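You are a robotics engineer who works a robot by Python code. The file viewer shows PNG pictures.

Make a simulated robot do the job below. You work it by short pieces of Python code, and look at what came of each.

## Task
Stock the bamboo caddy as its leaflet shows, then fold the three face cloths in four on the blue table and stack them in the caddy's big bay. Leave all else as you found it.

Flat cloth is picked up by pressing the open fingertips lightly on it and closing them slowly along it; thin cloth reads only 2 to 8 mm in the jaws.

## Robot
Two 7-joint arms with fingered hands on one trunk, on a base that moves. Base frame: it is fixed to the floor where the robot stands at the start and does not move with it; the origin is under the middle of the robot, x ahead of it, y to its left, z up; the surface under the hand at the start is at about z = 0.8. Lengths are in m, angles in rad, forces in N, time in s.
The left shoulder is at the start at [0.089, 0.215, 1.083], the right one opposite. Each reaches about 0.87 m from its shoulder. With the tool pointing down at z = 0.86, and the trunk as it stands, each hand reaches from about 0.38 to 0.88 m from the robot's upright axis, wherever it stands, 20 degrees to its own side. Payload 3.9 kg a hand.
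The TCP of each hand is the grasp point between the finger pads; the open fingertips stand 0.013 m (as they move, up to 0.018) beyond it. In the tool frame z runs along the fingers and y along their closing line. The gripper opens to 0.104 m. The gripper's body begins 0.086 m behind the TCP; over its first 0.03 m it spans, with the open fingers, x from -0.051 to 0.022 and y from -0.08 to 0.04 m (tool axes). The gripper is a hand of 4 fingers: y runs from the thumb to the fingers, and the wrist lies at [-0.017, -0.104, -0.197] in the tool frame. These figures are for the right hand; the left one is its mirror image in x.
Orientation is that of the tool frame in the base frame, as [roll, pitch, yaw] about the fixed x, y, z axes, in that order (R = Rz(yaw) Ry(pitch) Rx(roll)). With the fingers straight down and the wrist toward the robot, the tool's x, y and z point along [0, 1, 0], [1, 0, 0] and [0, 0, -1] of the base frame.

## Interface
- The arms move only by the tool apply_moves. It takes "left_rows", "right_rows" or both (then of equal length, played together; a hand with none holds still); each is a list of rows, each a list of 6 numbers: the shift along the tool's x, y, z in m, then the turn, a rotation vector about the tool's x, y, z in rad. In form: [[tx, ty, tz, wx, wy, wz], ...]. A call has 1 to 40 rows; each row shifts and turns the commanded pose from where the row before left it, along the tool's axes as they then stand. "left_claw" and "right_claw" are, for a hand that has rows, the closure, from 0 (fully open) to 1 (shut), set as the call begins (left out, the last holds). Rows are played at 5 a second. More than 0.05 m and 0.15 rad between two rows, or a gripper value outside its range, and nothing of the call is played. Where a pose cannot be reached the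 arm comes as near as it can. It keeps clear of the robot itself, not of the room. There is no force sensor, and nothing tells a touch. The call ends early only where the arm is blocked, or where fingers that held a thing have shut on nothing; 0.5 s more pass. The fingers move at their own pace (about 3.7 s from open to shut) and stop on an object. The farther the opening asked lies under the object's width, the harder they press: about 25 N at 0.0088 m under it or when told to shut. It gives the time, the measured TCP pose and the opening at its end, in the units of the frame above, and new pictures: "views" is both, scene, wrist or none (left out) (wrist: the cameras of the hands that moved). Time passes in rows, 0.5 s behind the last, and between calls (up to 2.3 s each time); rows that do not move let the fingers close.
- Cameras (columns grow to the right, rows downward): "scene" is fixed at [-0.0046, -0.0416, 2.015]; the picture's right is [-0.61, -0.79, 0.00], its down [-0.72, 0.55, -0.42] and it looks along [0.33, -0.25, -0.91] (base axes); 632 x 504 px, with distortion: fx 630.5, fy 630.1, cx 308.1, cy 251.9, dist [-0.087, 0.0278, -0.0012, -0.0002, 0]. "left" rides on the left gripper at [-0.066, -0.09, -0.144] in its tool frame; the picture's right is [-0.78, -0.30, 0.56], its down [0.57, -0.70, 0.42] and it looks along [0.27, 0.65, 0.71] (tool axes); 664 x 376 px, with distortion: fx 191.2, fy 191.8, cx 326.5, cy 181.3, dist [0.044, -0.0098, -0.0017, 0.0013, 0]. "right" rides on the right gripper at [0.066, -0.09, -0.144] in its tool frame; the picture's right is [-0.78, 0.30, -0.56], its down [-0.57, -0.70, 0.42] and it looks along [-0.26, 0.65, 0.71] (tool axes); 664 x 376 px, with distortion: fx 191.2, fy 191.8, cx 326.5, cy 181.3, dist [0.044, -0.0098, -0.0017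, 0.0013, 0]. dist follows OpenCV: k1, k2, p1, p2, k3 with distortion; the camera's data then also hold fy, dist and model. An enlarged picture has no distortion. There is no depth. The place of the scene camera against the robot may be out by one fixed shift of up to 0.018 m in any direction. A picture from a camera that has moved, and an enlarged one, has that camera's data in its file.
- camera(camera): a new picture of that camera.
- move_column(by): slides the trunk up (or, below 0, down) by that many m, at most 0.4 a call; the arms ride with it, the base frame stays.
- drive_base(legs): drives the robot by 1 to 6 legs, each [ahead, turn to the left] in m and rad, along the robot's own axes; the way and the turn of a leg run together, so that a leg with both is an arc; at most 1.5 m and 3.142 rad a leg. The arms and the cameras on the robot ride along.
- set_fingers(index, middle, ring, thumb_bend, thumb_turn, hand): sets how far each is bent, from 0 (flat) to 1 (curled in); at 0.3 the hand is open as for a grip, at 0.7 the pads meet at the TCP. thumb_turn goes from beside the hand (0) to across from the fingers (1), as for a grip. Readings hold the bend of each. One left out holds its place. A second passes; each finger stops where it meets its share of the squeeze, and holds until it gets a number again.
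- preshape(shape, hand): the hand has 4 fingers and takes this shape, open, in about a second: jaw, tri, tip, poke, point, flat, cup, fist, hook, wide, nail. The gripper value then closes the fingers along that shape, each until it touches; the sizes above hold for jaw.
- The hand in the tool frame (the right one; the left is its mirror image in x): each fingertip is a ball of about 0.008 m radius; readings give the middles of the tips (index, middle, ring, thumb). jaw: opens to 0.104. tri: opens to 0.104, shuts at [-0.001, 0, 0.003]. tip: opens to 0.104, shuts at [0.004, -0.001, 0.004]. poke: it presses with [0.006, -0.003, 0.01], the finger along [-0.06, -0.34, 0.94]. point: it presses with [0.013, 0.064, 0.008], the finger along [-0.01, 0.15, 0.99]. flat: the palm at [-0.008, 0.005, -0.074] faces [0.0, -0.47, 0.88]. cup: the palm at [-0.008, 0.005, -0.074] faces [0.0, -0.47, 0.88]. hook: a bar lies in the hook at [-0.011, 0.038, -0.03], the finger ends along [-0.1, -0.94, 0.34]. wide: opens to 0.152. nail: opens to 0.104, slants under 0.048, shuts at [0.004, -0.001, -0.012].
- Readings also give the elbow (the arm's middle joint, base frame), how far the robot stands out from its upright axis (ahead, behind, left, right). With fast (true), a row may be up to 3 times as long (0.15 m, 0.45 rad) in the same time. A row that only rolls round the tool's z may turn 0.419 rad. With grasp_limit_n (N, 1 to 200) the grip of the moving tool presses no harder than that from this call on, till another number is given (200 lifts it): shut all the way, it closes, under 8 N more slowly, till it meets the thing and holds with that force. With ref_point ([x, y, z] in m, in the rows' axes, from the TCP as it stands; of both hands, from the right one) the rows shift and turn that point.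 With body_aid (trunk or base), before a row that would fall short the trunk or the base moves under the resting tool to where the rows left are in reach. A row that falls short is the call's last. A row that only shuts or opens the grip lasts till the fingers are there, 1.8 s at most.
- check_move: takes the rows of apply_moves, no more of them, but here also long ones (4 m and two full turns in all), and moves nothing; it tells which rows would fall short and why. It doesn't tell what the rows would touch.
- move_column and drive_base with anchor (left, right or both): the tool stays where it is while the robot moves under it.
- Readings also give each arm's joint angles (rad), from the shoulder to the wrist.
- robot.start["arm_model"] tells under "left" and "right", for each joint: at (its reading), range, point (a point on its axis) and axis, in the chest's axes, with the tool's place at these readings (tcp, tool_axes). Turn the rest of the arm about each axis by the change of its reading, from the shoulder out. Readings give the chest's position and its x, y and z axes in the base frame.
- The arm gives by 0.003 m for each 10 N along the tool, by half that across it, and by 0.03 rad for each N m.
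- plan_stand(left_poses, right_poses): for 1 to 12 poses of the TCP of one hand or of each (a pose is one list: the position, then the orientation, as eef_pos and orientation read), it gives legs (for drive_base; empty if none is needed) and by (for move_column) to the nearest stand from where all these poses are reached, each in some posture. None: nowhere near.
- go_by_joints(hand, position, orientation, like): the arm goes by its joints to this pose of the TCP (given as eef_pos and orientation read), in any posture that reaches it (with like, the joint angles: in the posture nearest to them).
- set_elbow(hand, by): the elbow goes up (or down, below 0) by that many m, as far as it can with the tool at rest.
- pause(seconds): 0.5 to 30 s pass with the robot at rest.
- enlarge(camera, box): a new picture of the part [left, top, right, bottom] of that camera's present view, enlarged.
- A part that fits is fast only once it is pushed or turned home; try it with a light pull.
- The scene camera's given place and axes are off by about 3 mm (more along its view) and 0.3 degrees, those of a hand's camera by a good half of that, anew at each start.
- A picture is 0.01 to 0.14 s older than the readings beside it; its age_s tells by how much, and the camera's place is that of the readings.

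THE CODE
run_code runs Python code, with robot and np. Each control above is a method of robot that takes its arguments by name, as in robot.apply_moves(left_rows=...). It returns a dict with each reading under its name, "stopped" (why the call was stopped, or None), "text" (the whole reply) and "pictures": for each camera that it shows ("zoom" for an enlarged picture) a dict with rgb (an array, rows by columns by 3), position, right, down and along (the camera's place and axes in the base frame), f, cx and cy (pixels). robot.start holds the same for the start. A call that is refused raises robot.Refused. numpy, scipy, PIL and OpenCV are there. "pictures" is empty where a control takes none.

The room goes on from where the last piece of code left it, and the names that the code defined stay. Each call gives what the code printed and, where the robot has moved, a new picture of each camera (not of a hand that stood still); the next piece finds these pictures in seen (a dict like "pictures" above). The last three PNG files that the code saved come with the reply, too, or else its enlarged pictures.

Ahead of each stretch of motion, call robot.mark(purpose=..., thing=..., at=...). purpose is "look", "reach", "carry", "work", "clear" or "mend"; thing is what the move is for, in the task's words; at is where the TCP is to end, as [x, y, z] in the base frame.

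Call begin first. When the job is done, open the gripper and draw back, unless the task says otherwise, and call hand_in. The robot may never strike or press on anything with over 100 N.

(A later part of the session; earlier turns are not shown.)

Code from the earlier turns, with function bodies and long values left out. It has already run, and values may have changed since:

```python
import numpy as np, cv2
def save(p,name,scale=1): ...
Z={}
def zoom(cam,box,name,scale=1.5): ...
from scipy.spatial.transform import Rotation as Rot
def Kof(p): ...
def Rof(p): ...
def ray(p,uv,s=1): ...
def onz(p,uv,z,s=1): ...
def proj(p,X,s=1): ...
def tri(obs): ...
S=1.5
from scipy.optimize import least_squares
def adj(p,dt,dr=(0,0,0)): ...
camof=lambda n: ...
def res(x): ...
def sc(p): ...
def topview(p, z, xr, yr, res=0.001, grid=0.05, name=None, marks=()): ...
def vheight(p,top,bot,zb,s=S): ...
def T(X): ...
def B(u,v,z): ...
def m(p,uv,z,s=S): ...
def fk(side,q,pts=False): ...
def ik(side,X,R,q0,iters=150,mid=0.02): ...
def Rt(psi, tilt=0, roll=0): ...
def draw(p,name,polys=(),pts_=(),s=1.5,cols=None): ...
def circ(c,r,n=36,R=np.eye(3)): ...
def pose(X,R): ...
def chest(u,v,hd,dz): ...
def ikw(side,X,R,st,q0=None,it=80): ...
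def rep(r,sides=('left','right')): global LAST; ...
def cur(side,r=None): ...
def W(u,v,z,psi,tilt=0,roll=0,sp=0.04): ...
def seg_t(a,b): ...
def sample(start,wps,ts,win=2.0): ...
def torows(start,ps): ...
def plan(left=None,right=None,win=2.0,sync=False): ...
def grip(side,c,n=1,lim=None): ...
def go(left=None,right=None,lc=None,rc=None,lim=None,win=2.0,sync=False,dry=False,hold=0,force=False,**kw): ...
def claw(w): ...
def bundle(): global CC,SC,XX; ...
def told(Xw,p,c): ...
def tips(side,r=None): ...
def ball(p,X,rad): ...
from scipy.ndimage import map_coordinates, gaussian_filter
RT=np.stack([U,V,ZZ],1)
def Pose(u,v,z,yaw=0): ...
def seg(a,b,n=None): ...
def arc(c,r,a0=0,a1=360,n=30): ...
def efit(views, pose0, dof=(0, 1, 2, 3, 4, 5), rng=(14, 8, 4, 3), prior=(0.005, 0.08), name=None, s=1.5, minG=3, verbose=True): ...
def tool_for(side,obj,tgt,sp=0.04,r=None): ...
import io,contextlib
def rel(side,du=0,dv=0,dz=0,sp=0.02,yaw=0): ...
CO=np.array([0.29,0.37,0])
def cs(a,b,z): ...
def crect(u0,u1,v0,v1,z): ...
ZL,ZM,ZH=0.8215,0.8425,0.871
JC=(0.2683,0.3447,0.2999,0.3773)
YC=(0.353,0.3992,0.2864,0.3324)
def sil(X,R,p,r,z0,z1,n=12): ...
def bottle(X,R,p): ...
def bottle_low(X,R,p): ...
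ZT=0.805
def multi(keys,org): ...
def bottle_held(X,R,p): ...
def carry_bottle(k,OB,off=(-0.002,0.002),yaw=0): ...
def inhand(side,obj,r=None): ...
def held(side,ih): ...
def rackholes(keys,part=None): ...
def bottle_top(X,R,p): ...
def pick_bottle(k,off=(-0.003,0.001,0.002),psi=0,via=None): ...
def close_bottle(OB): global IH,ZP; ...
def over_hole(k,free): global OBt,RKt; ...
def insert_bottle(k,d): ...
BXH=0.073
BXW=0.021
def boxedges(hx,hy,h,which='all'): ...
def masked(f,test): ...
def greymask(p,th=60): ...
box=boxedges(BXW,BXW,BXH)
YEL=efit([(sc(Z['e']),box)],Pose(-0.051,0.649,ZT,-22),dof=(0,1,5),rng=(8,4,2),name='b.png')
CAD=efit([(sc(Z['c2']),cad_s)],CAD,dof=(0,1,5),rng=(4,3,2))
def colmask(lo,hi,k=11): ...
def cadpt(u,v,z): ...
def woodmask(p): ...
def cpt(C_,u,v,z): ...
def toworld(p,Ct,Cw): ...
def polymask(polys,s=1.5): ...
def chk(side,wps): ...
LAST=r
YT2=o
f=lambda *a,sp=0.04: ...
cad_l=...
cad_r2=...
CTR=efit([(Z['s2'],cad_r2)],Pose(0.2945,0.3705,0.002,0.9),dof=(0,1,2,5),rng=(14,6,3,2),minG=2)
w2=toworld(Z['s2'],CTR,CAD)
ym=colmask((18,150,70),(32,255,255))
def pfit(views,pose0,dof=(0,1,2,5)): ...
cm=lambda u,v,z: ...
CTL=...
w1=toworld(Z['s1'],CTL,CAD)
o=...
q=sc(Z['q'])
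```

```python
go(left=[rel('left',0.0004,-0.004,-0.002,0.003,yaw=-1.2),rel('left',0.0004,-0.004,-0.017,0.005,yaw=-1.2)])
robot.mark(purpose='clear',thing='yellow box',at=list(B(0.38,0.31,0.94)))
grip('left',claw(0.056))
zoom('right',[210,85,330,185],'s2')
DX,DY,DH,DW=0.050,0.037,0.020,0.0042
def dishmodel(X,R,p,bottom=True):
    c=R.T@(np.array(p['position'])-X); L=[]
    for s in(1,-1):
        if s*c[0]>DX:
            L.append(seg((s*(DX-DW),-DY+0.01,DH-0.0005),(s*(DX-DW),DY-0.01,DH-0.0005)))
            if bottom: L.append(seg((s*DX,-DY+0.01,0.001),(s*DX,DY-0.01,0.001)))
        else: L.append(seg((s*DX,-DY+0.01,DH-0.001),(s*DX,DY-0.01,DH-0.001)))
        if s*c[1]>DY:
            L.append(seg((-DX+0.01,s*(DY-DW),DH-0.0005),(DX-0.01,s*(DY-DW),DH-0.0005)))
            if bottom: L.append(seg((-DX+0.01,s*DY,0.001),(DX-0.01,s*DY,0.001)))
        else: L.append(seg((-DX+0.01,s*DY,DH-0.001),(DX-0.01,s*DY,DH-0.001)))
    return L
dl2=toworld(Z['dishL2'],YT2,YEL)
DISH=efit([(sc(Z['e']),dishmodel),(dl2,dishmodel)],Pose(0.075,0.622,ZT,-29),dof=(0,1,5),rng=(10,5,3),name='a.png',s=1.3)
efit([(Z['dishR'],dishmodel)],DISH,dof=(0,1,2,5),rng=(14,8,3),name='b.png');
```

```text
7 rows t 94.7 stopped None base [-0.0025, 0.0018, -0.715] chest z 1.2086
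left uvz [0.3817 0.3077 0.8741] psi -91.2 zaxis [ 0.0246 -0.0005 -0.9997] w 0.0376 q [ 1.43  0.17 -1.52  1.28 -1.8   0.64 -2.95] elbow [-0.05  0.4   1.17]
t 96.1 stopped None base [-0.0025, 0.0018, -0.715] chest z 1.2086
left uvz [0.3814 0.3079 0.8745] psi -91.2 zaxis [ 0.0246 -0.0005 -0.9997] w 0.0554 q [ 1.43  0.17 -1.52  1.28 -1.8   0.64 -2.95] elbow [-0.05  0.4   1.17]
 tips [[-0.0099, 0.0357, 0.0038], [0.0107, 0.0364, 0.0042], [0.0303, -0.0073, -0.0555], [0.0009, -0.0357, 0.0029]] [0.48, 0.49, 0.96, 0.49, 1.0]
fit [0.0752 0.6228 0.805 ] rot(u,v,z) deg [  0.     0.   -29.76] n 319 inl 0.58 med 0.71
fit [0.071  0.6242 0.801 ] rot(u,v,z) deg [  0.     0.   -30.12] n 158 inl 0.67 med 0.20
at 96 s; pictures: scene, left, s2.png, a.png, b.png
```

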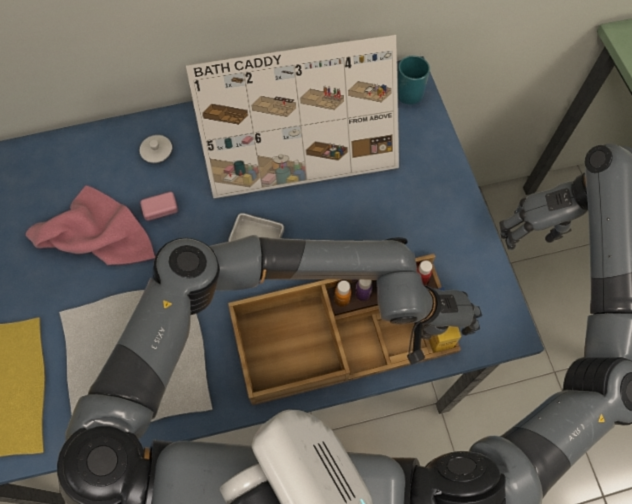

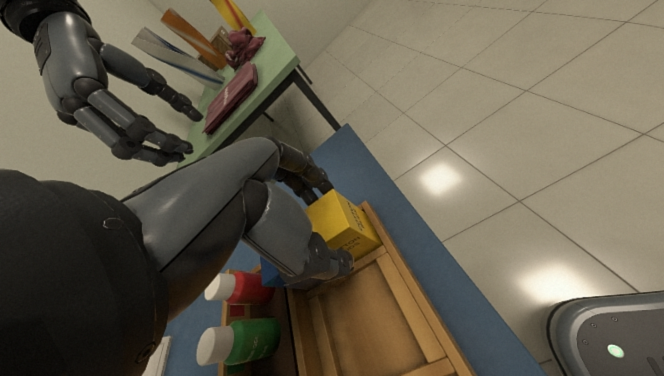

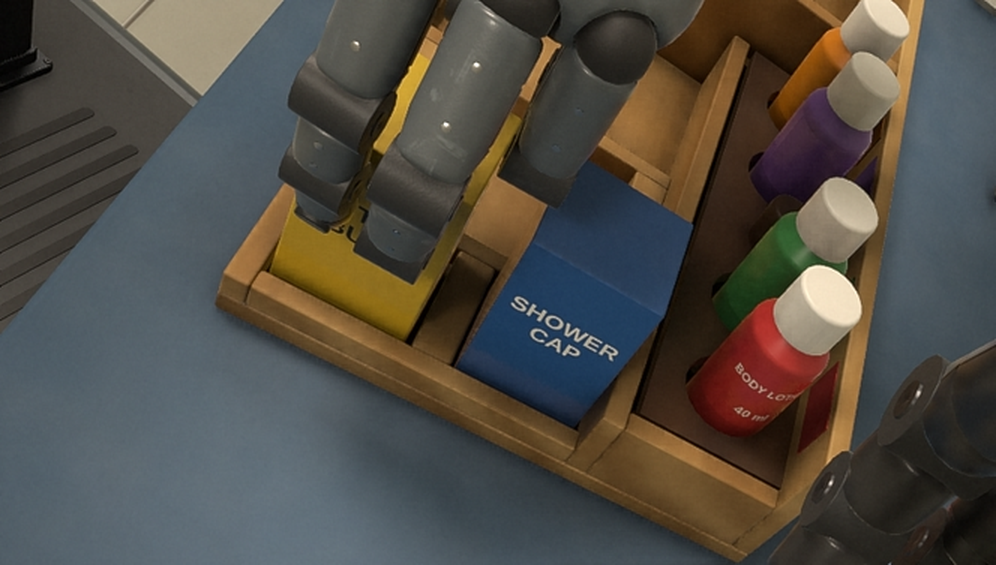

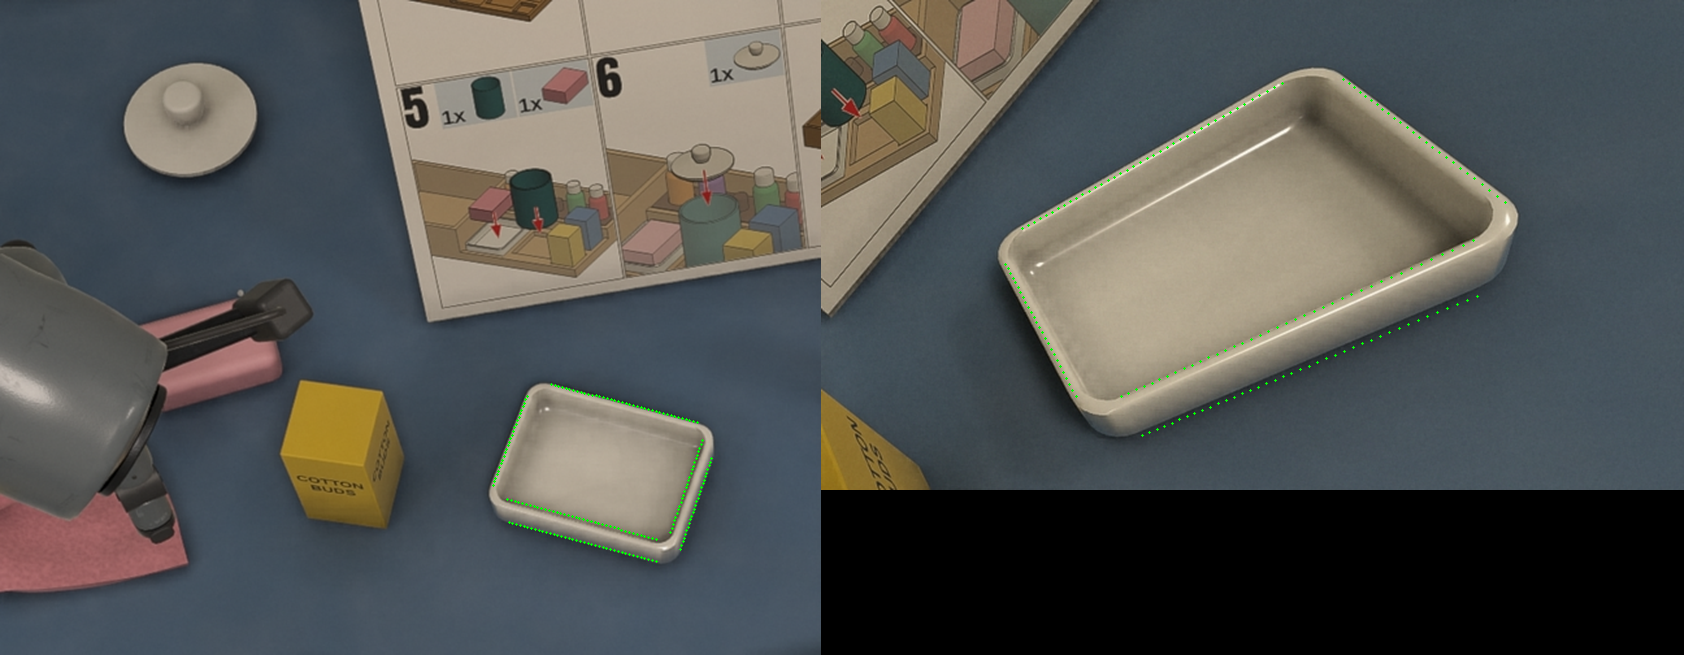

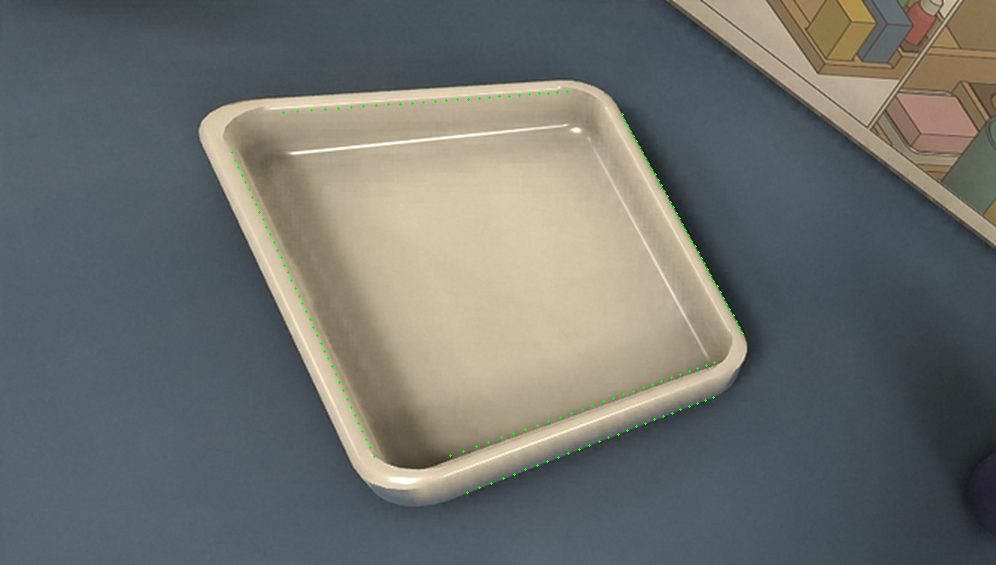

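```python
dR=adj(Z['dishR'],B(0.0037,0.0002,-0.002))
dm=lambda X,R,p:dishmodel(X,R,p,False)
def score():
    with contextlib.redirect_stdout(io.StringIO()) as f: o=efit([(sc(Z['e']),dm),(dl2,dm),(dR,dm)],DISH,dof=(0,1,5),rng=(5,3))
    s=f.getvalue().split(); return float(s[-3])-float(s[-1])*0.3,o
best=[]
for DX in (0.049,0.05,0.051):
  for DY in (0.036,0.037,0.038):
    for DH in (0.02,0.022,0.024):
        s_,o=score(); best.append((s_,DX,DY,DH))
best.sort(reverse=True); print(best[:5])
_,DX,DY,DH=best[0]
DISH=efit([(dR,dm),(dl2,dm),(sc(Z['e']),dm)],DISH,dof=(0,1,5),rng=(5,3),name='a.png',s=1)
```

```text
[(0.713, 0.051, 0.036, 0.024), (0.6839999999999999, 0.051, 0.037, 0.024), (0.583, 0.051, 0.036, 0.02), (0.569, 0.049, 0.036, 0.02), (0.48400000000000004, 0.05, 0.037, 0.024)]
fit [0.0761 0.6211 0.805 ] rot(u,v,z) deg [  0.     0.   -30.06] n 311 inl 0.83 med 0.39
at 96 s; pictures: a.png
```

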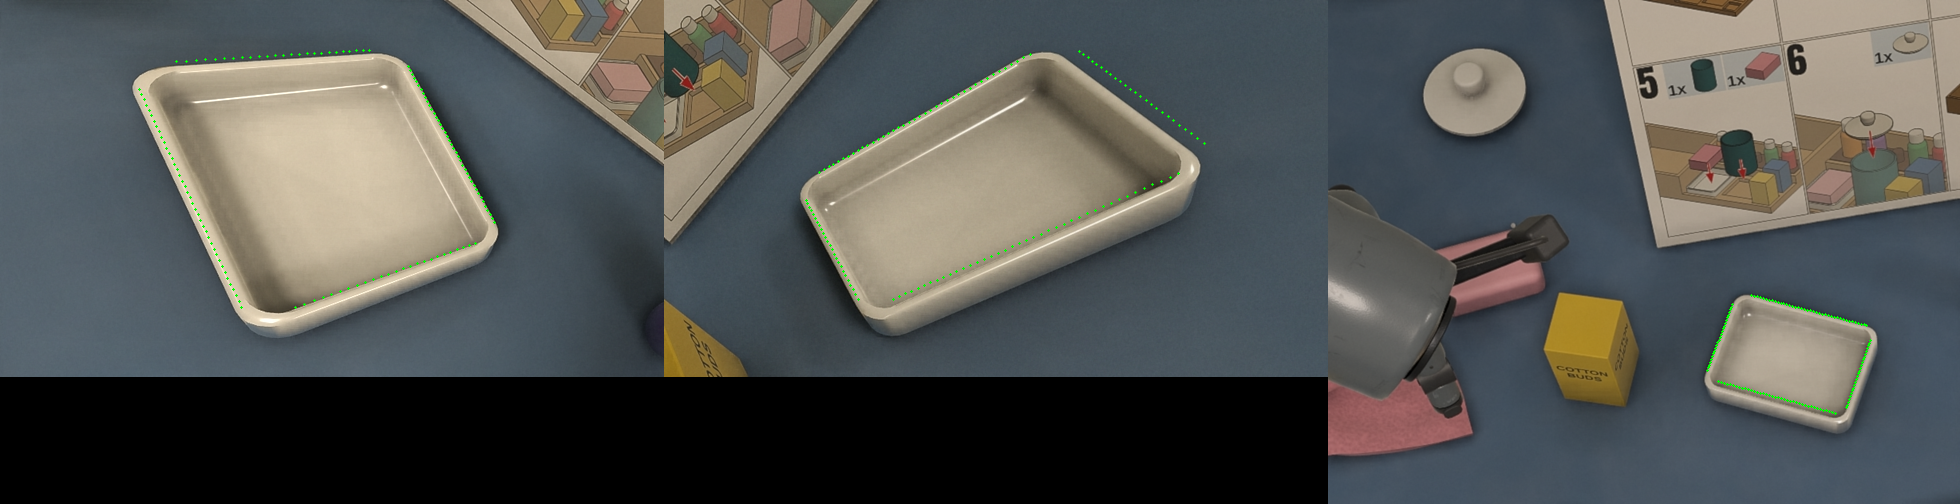

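```python
e_=sc(Z['e'])
ob=[(dR,1.5,[(260,98),(560,81)],0,-1,0),(dR,1.5,[(622,113),(742,335)],1,1,0),(dR,1.5,[(205,150),(350,455)],1,-1,0),(dR,1.5,[(450,461),(715,368)],0,1,1),
(dl2,1.3,[(209,221),(459,79)],1,1,0),(dl2,1.3,[(524,78),(684,197)],0,1,0),(dl2,1.3,[(182,272),(254,398)],0,-1,0),(dl2,1.3,[(304,397),(649,242)],1,-1,1),
(e_,1.5,[(640,444),(805,486)],1,1,0),(e_,1.5,[(607,456),(567,562)],0,-1,0),(e_,1.5,[(822,520),(786,632)],0,1,0),(e_,1.5,[(585,579),(760,626)],1,-1,1)]
def rs(x):
    X,R=Pose(x[0],x[1],ZT,x[2]); r=[]
    for p,s,uvs,ax,sg,inner in ob:
        for uv in uvs:
            l=R.T@(onz(p,uv,ZT+x[5],s)-X); r.append(sg*l[ax]-(x[3+ax]-inner*x[6]))
    return np.array(r)*1000
so=least_squares(rs,[0.075,0.622,-30,0.05,0.037,0.02,0.004]); print(so.x,np.round(so.fun,1))
DISH=Pose(so.x[0],so.x[1],ZT,so.x[2]); DX,DY,DH,DW=so.x[3:]; DH+=0.001
```

```text
[  0.0755   0.6222 -29.6915   0.0514   0.0379   0.0189   0.0048] [ 0.5 -0.4 -0.6 -1.8  0.3  0.5 -0.   0.8  1.1  1.4 -1.4 -1.2  0.9 -0.4 -0.5 -1.1 -0.1  0.  -0.2 -0.3  0.4  1.4  0.2  0.6]
at 96 s; pictures: none, as the robot has not moved
```

```python
Dt=(DISH[0]+B(0.002,-0.0033,0),DISH[1]); R=Rt(-29.7,2); K=Dt[0]+Dt[1]@np.array([0,DY-0.0025,0.0175])-R@np.array([0.001,0,0])
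robot.mark(purpose='reach',thing='soap dish',at=list(K))
go(left=[rel('left',0,0,0.045,0.025)],win=1)
go(left=[W(0.30,0.40,0.955,-75,2),(K+[0,0,0.11],R,0.04),(K+[0,0,0.03],R,0.035),(K,R,0.012)],lc=claw(0.03))
zoom('left',[280,150,500,376],'l9')
draw(Z['l9'],'a.png',[Dt[0]+np.array([(a*DX,b*DY,DH-0.001) for a,b in((-1,-1),(1,-1),(1,1),(-1,1),(-1,-1))])@Dt[1].T])
```

```text
3 rows t 97.1 stopped None base [-0.0025, 0.0018, -0.715] chest z 1.2086
left uvz [0.3818 0.3079 0.9194] psi -91.2 zaxis [ 0.0246  0.0015 -0.9997] w 0.0556 q [ 1.5   0.21 -1.47  1.34 -1.76  0.7  -2.93] elbow [-0.05  0.41  1.19]
18 rows t 101.2 stopped None base [-0.0025, 0.0018, -0.715] chest z 1.2086
left uvz [0.0963 0.6493 0.8232] psi -30.0 zaxis [ 0.0148  0.0256 -0.9996] w 0.0316 q [ 1.26  0.85 -1.55  1.34 -2.14  0.63 -2.25] elbow [-0.24  0.43  1.18]
at 101 s; pictures: scene, left, l9.png, a.png
```

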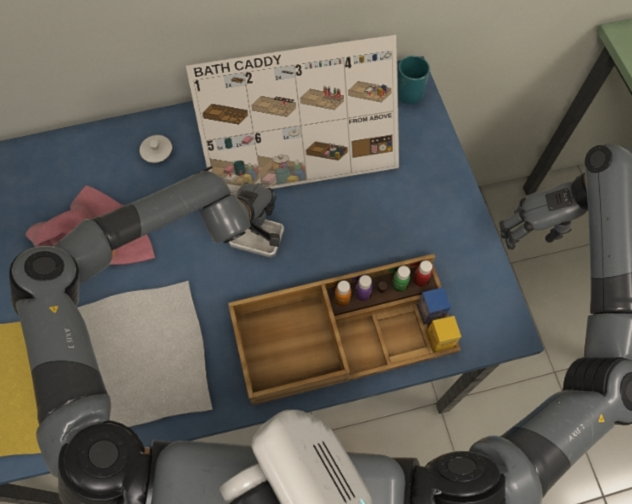

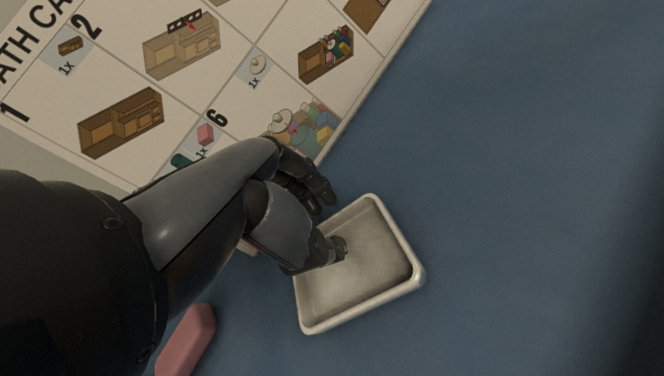

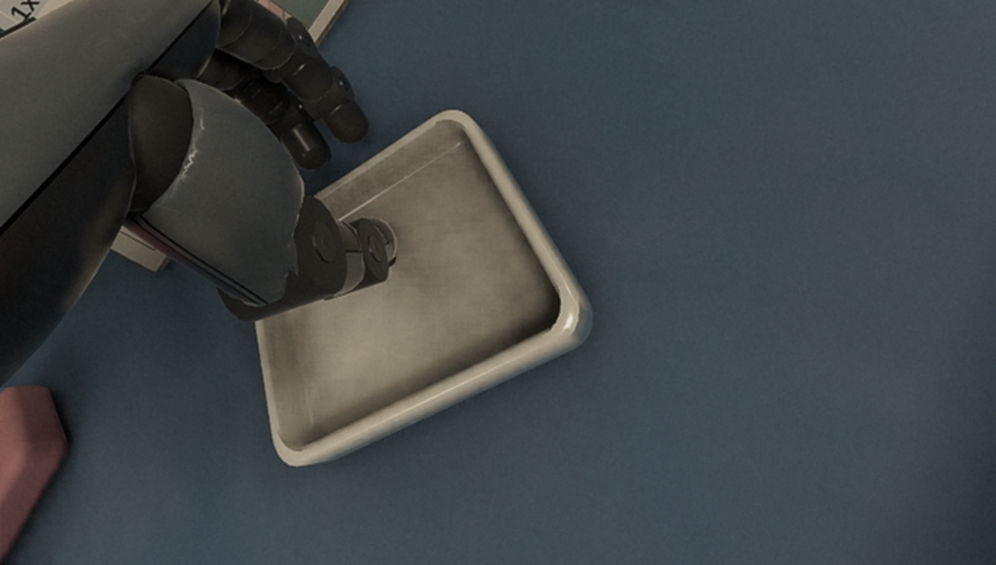

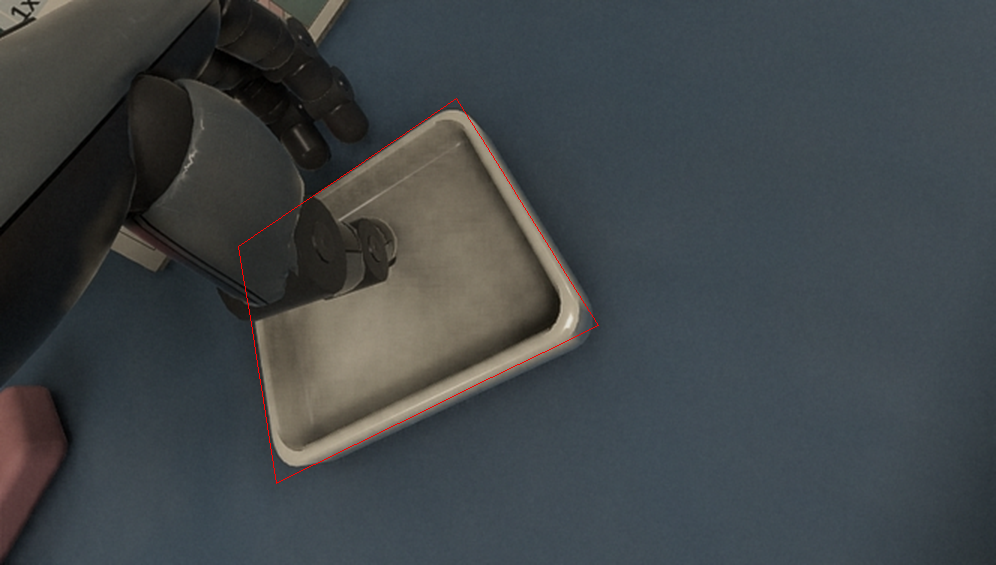

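```python
def snap(p,pose_,L,rg=6):
    # move a straight model edge onto the picture's edge, keeping its height
    X,R=pose_; im=gaussian_filter(p['rgb'].astype(float),(0.8,0.8,0)); u=proj(p,X+L@R.T); t=u[-1]-u[0]; t/=np.linalg.norm(t); n=np.array([-t[1],t[0]])
    o=np.arange(-rg,rg+.01,.25); q=u[:,None]+o[None,:,None]*n
    samp=lambda q:np.stack([map_coordinates(im[...,c],[q[...,1],q[...,0]],order=1) for c in range(3)],-1)
    G=np.linalg.norm(samp(q+.75*n)-samp(q-.75*n),axis=-1); off=o[G.argmax(1)]; s=np.arange(len(L)); a=np.polyfit(s,off,1)
    w=np.abs(off-np.polyval(a,s))<1.5
    if w.sum()>3: a=np.polyfit(s[w],off[w],1)
    return np.array([R.T@(onz(p,ui+n*np.polyval(a,i),(X+R@L[0])[2])-X) for i,ui in enumerate(u)])
p=Z['l9']
def bp(uv1,uv2,z): return seg(*[Dt[1].T@(onz(p,uv,Dt[0][2]+z,S)-Dt[0]) for uv in(uv1,uv2)],n=25)
dE=[snap(p,Dt,bp(a,b,z),4) for a,b,z in [((325,189),(430,118),0.019),((258,335),(272,435),0.019),((473,140),(552,280),0.0195),((320,440),(535,334),0.0195),((482,130),(580,287),0.004),((335,458),(555,358),0.004)]]
for L in dE: print(L[0],L[-1])
grip('left',1.0,lim=25,n=1); ZP=cur('left')[0][2]
zoom('left',[280,150,500,376],'l9b')
OB=efit([(Z['l9b'],dE)],Dt,rng=(14,8,4,3),name='a.png'); IH=inhand('left',OB)
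```

```text
[-0.0072  0.0376  0.019 ] [0.0401 0.0373 0.019 ]
[-0.0499  0.0033  0.019 ] [-0.0503 -0.0262  0.019 ]
[0.0482 0.021  0.0195] [ 0.0476 -0.0248  0.0195]
[-0.0328 -0.0332  0.0195] [ 0.0372 -0.0342  0.0195]
[0.0507 0.0312 0.004 ] [ 0.05   -0.0259  0.004 ]
[-0.0401 -0.0357  0.004 ] [ 0.0355 -0.0378  0.004 ]
t 103.6 stopped None base [-0.0025, 0.0018, -0.715] chest z 1.2086
left uvz [0.0963 0.6496 0.8224] psi -30.0 zaxis [ 0.0158  0.0274 -0.9995] w 0.0 q [ 1.26  0.85 -1.55  1.34 -2.14  0.63 -2.24] elbow [-0.24  0.43  1.18]
 tips [[-0.0073, 0.0045, 0.0049], [0.0112, 0.0049, 0.0034], [0.0292, -0.0078, -0.0607], [-0.0004, -0.0089, 0.0013]] [0.71, 0.71, 1.0, 0.68, 1.0]
fit [0.0739 0.6249 0.8007] rot(u,v,z) deg [ 21.01  15.55 -25.69] n 132 inl 0.85 med 0.22
at 104 s; pictures: scene, left, l9b.png, a.png
```

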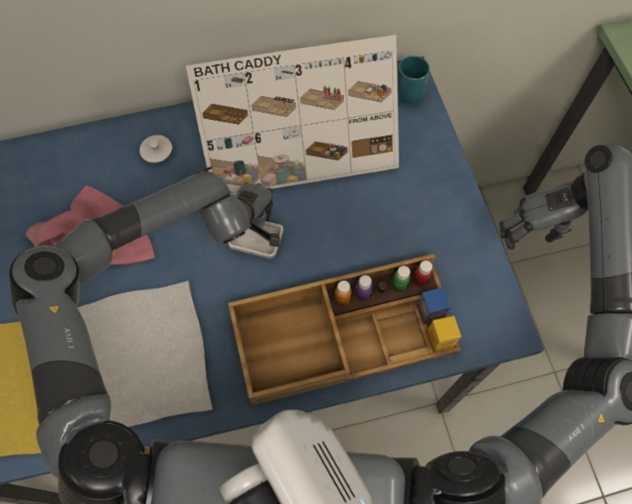

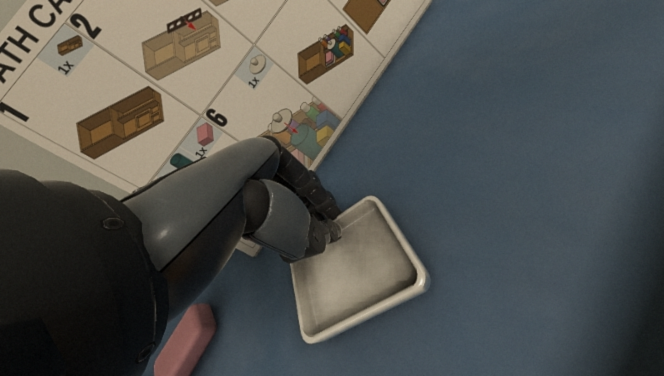

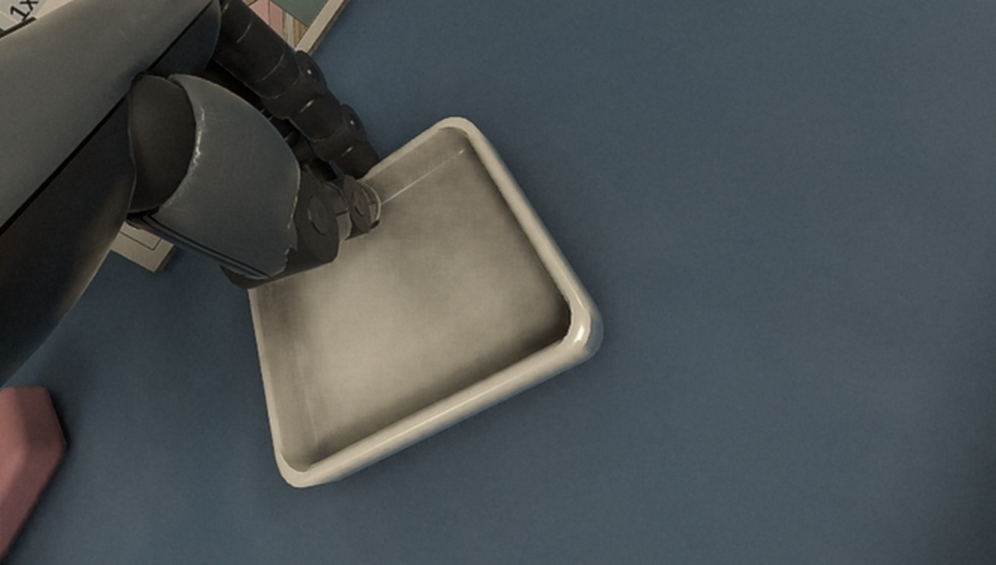

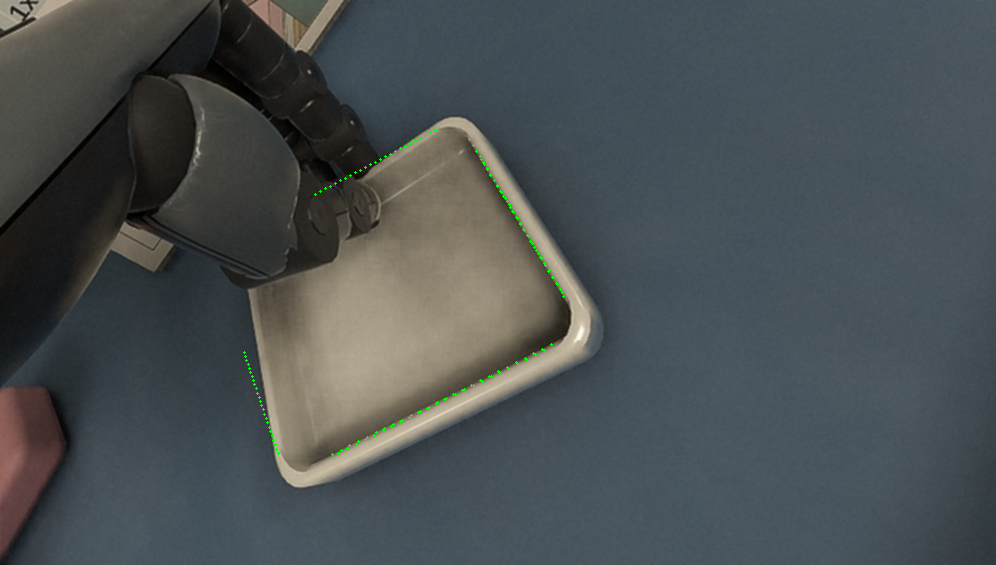

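```python
def lfit(views,pose0,dof=range(6),pri=(0.01,0.3)):
    dof=list(dof)
    def mv(x):
        d=np.zeros(6); d[dof]=x; return pose0[0]+RT@d[:3],Rot.from_rotvec(RT@d[3:]).as_matrix()@pose0[1]
    def res(x):
        X,R=mv(x); r=[]
        for p,L in views:
            for uvs,E in L:
                a,b=proj(p,X+np.array([E[0],E[-1]])@R.T,S); t=(b-a)/np.linalg.norm(b-a)
                r+=[(np.array(uv)-a)@np.array([-t[1],t[0]]) for uv in uvs]
        d=np.zeros(6); d[dof]=x
        return np.r_[r,d[:3]/pri[0],d[3:]/pri[1]]
    so=least_squares(res,np.zeros(len(dof)),x_scale=[0.001 if d<3 else 0.01 for d in dof]); X,R=mv(so.x)
    print('lfit',T(X),np.round(Rot.from_matrix(RT.T@R).as_euler('xyz',degrees=True),2),'res',np.round(so.fun[:-6],1)); return X,R
OB=lfit([(Z['l9b'],[([(375,166),(435,124)],dE[0]),([(253,310),(275,450)],dE[1]),([(478,150),(565,295)],dE[2]),([(325,459),(548,347)],dE[3])])],Dt)
dE2=[dE[0][10:],dE[1],dE[2],dE[3],dE[4]]
OB=efit([(Z['l9b'],dE2)],OB,rng=(4,3,2),name='a.png'); IH=inhand('left',OB)
zoom('right',[345,90,405,150],'s2');
```

```text
lfit [0.076  0.6148 0.8053] [ -0.97  -0.35 -28.62] res [ 0.3 -0.2  0.2 -0.1 -0.4  0.3  0.1 -0.1]
fit [0.0757 0.6149 0.8056] rot(u,v,z) deg [ -0.74  -0.37 -28.64] n 115 inl 1.00 med 0.06
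at 104 s; pictures: a.png, s2.png
```

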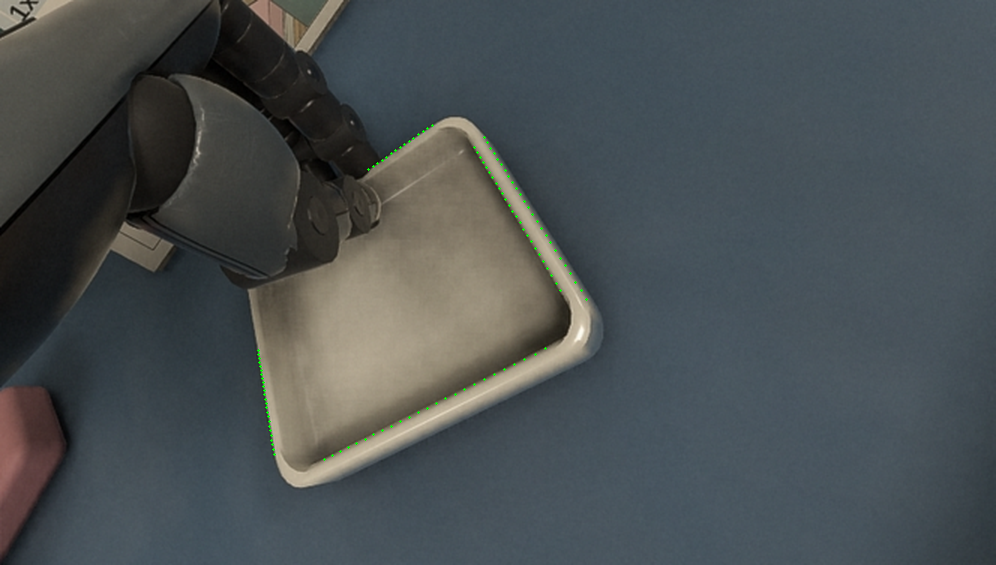

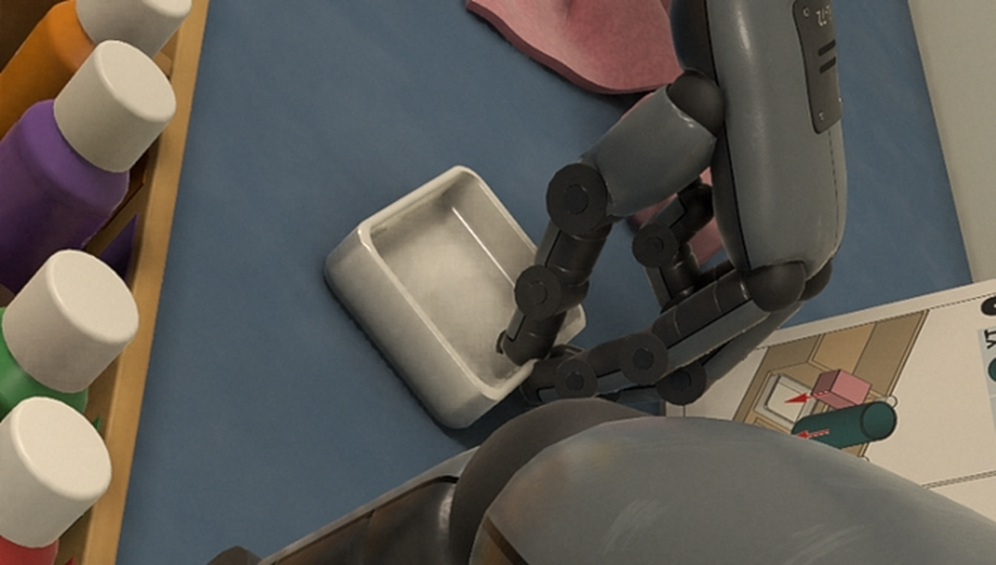

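```python
robot.mark(purpose='carry',thing='soap dish',at=list(B(0.26,0.34,0.833)))
go(left=[rel('left',0,-0.004,0.035,0.012)])
zoom('left',[280,150,500,376],'l9b')
OB=efit([(Z['l9b'],dE2)],held('left',IH),rng=(5,4,3,2),name='a.png'); IH=inhand('left',OB)
zoom('right',[345,90,405,150],'s2');
```

```text
5 rows t 105.3 stopped None base [-0.0025, 0.0018, -0.715] chest z 1.2086
left uvz [0.0964 0.6455 0.8572] psi -30.0 zaxis [ 0.0158  0.0274 -0.9995] w 0.0 q [ 1.31  0.91 -1.54  1.42 -2.1   0.68 -2.25] elbow [-0.25  0.43  1.2 ]
fit [0.076  0.6095 0.8415] rot(u,v,z) deg [ -1.84  -0.93 -28.35] n 115 inl 1.00 med 0.25
at 105 s; pictures: scene, left, l9b.png, a.png, s2.png
```

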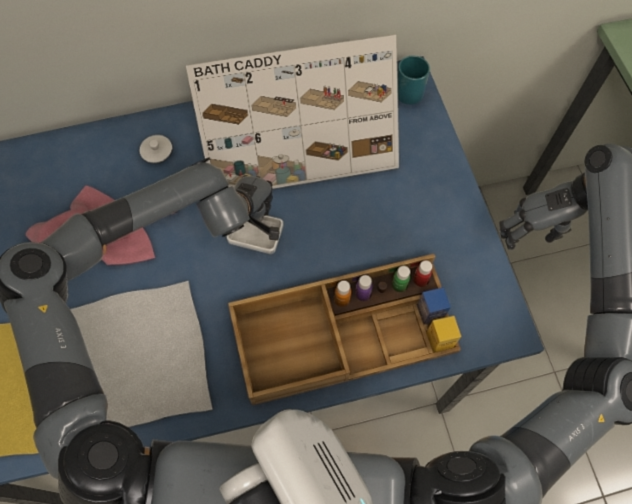

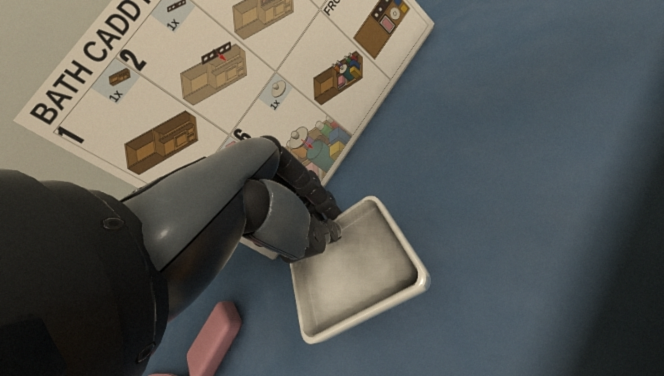

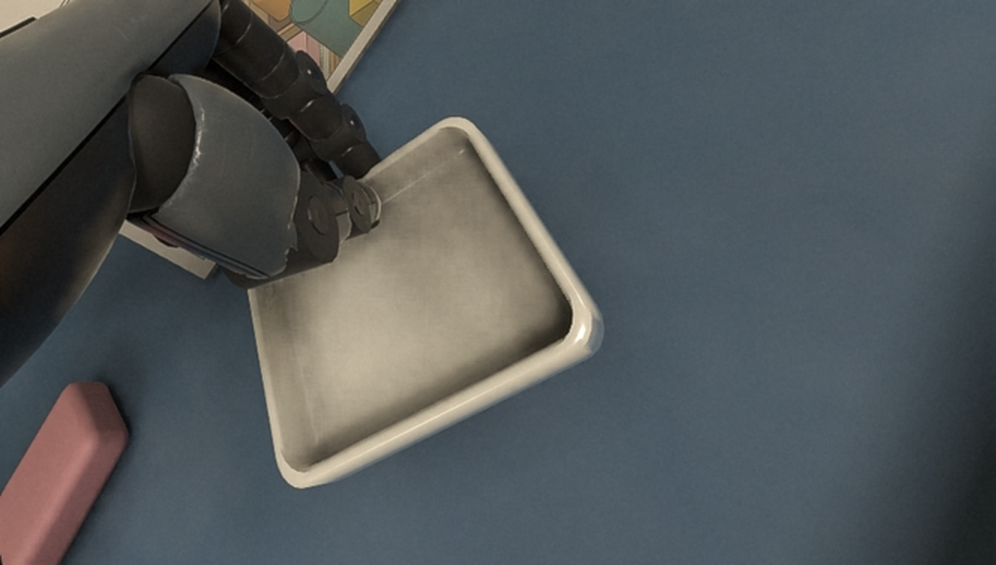

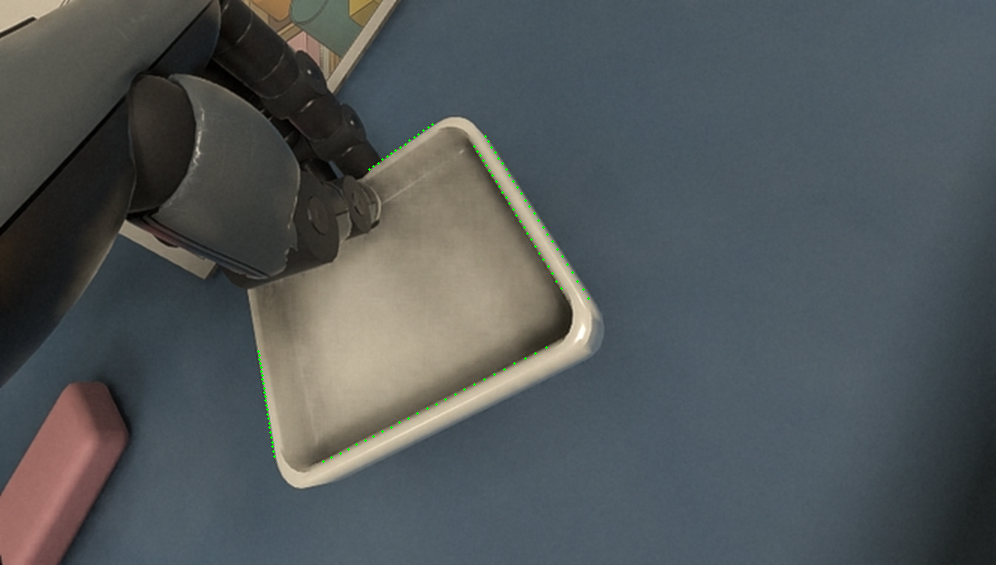

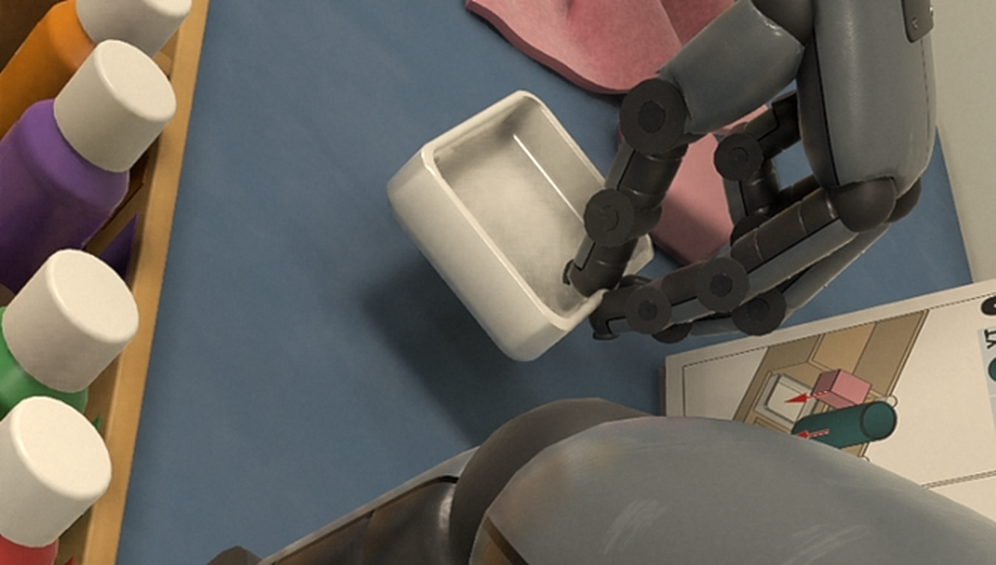

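```python
OB=(OB[0],RT@Rot.from_euler('xyz',[-1.1,-0.4,-28.5],degrees=True).as_matrix())
f=lambda *a,sp=0.04: tool_for('left',OB,Pose(*a),sp)
go(left=[f(0.08,0.57,0.905,-35,sp=0.03),f(0.11,0.44,0.915,-58),f(0.18,0.335,0.905,-82),f(0.231,0.331,0.89,-89.4,sp=0.025),f(0.229,0.332,0.832,-89.4,sp=0.015)])
zoom('left',[280,150,500,376],'s1')
zoom('right',[225,50,325,150],'s2')
zoom('scene',[325,295,415,385],'q');
```

```text
18 rows t 109.4 stopped None base [-0.0025, 0.0018, -0.715] chest z 1.2048
left uvz [0.2719 0.3317 0.8481] psi -90.6 zaxis [ 0.0467  0.0075 -0.9989] w 0.0018 q [ 1.4   0.52 -1.63  1.67 -1.96  0.53 -2.79] elbow [-0.14  0.44  1.18]
at 109 s; pictures: scene, left, s1.png, s2.png, q.png
```

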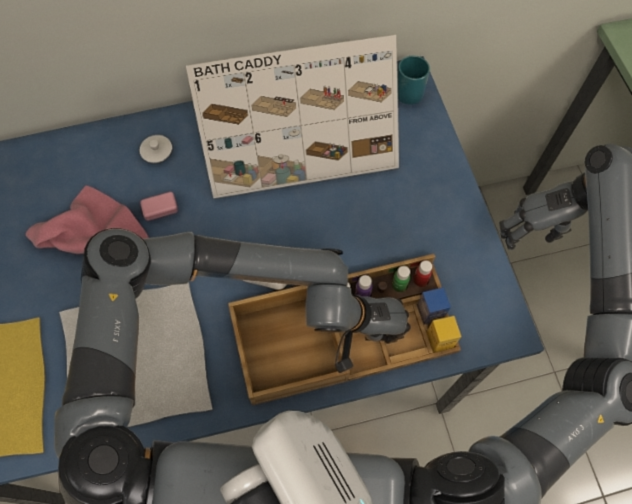

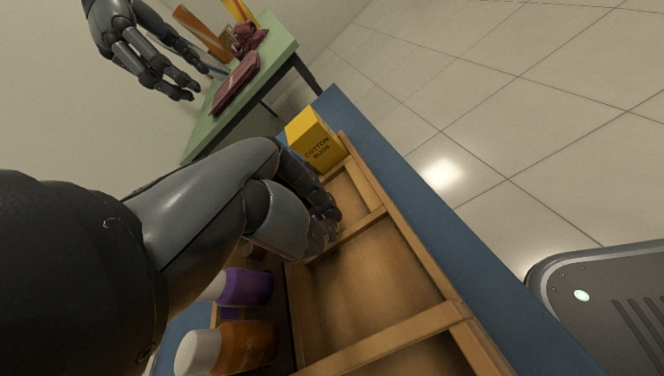

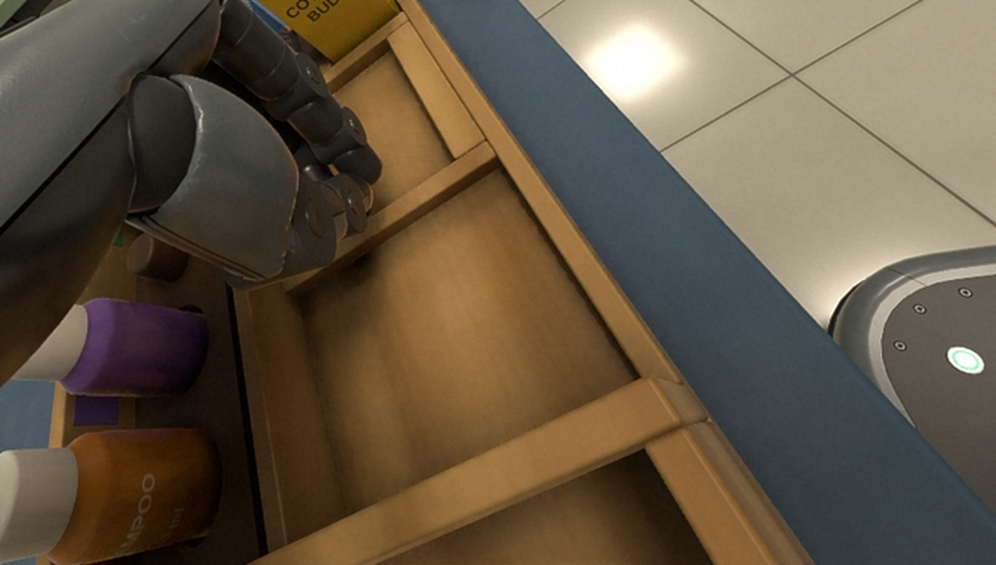

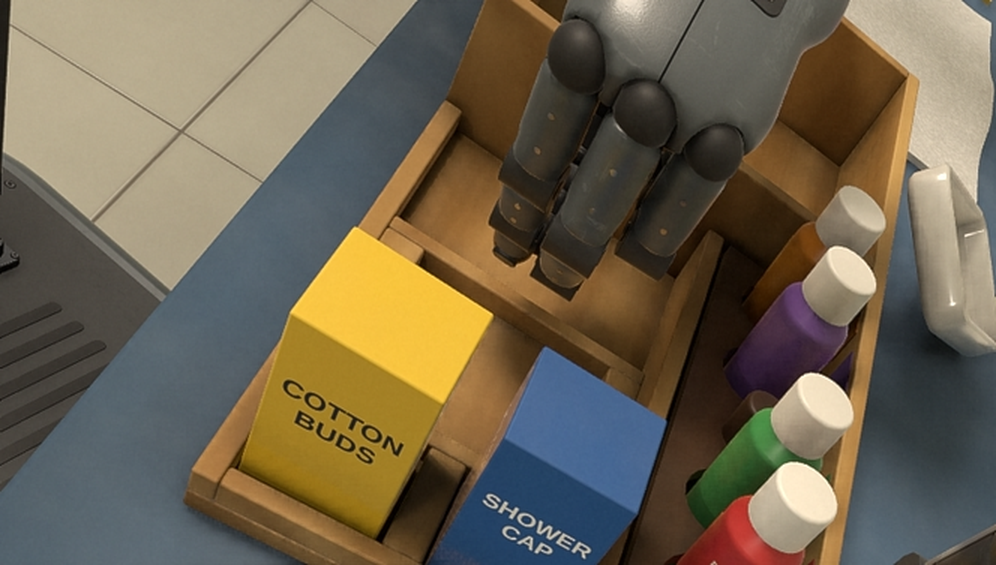

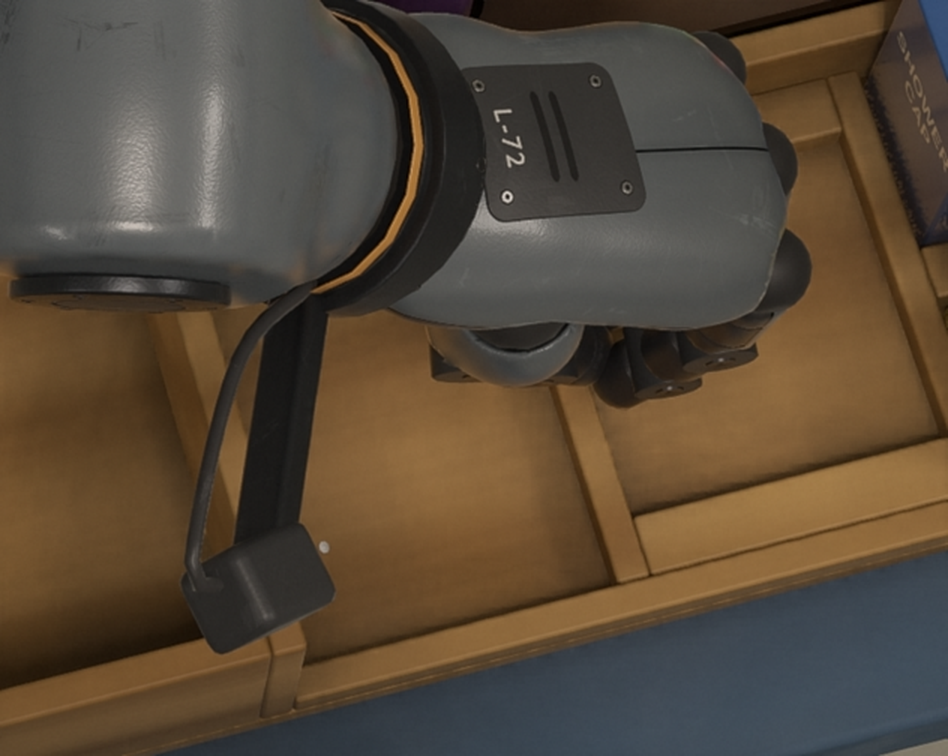

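```python
print(LAST['left_fingertips'],LAST['left_bend'])
zoom('right',[305,75,375,145],'s2')
zoom('scene',[215,230,315,310],'q');
```

```text
[[-0.0071, 0.0032, 0.0026], [0.0109, 0.0018, 0.0013], [0.0301, -0.0057, -0.0598], [0.0009, -0.0072, 0.0004]] [0.71, 0.72, 0.99, 0.67, 1.0]
at 109 s; pictures: s2.png, q.png
```

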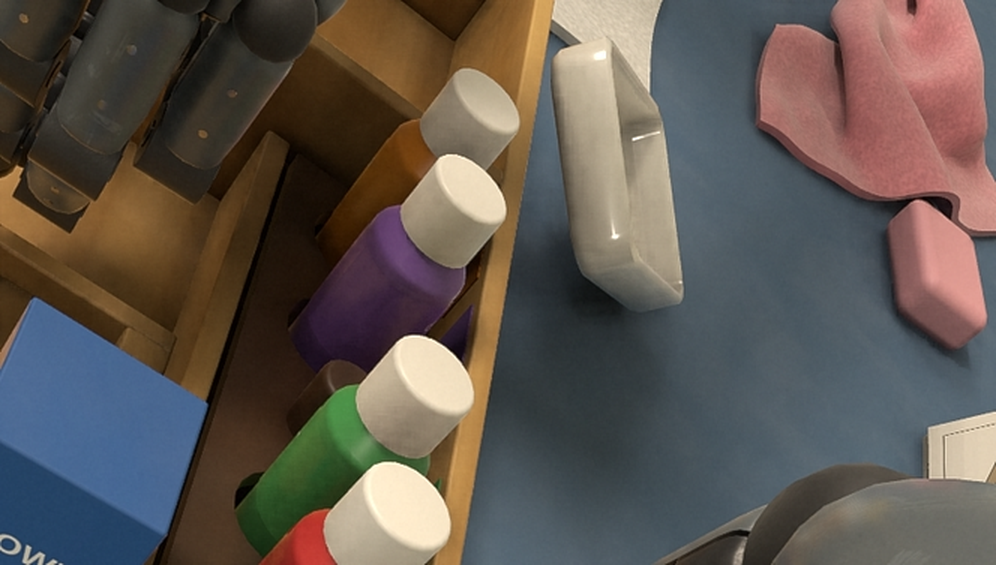

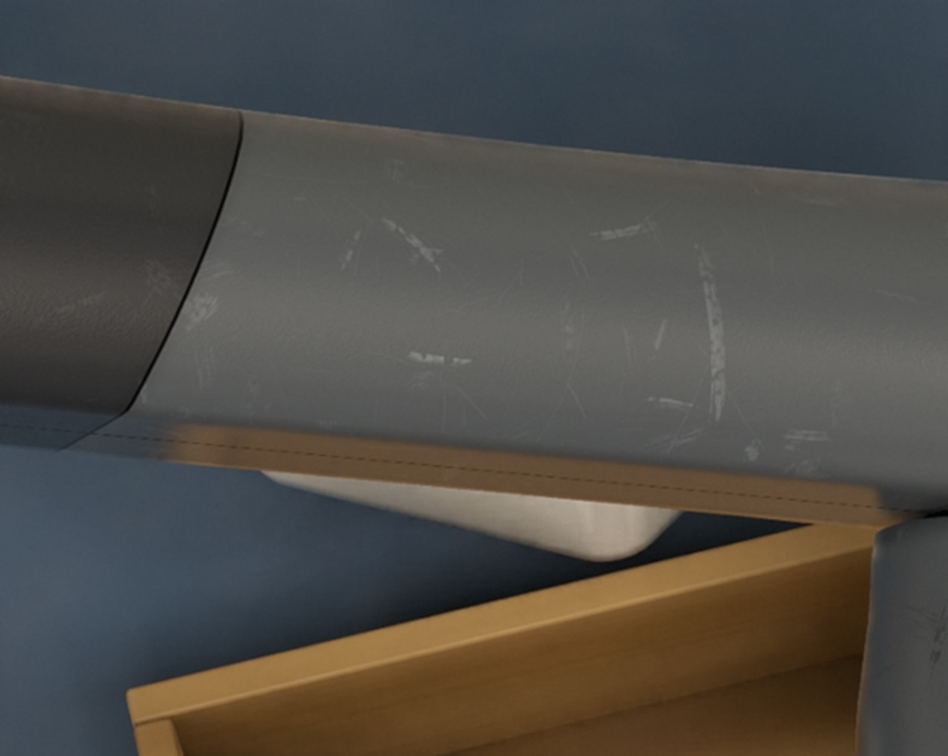

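```python
robot.mark(purpose='mend',thing='soap dish',at=list(B(-0.06,0.50,0.99)))
go(left=[rel('left',0,0,0.085,0.035),W(0.12,0.38,0.98,-70),W(-0.06,0.50,0.99,-45)],lc=claw(0.05))
zoom('scene',[215,220,315,300],'q')
zoom('left',[260,130,460,320],'l9');
```

```text
14 rows t 112.6 stopped None base [-0.0025, 0.0018, -0.715] chest z 1.2059
left uvz [-0.0608  0.5006  0.9888] psi -45.1 zaxis [ 0.0075  0.0046 -1.    ] w 0.0496 q [ 1.4   1.8  -1.57  2.21 -1.63  0.61 -2.84] elbow [-0.43  0.28  1.3 ]
at 113 s; pictures: scene, left, q.png, l9.png
```

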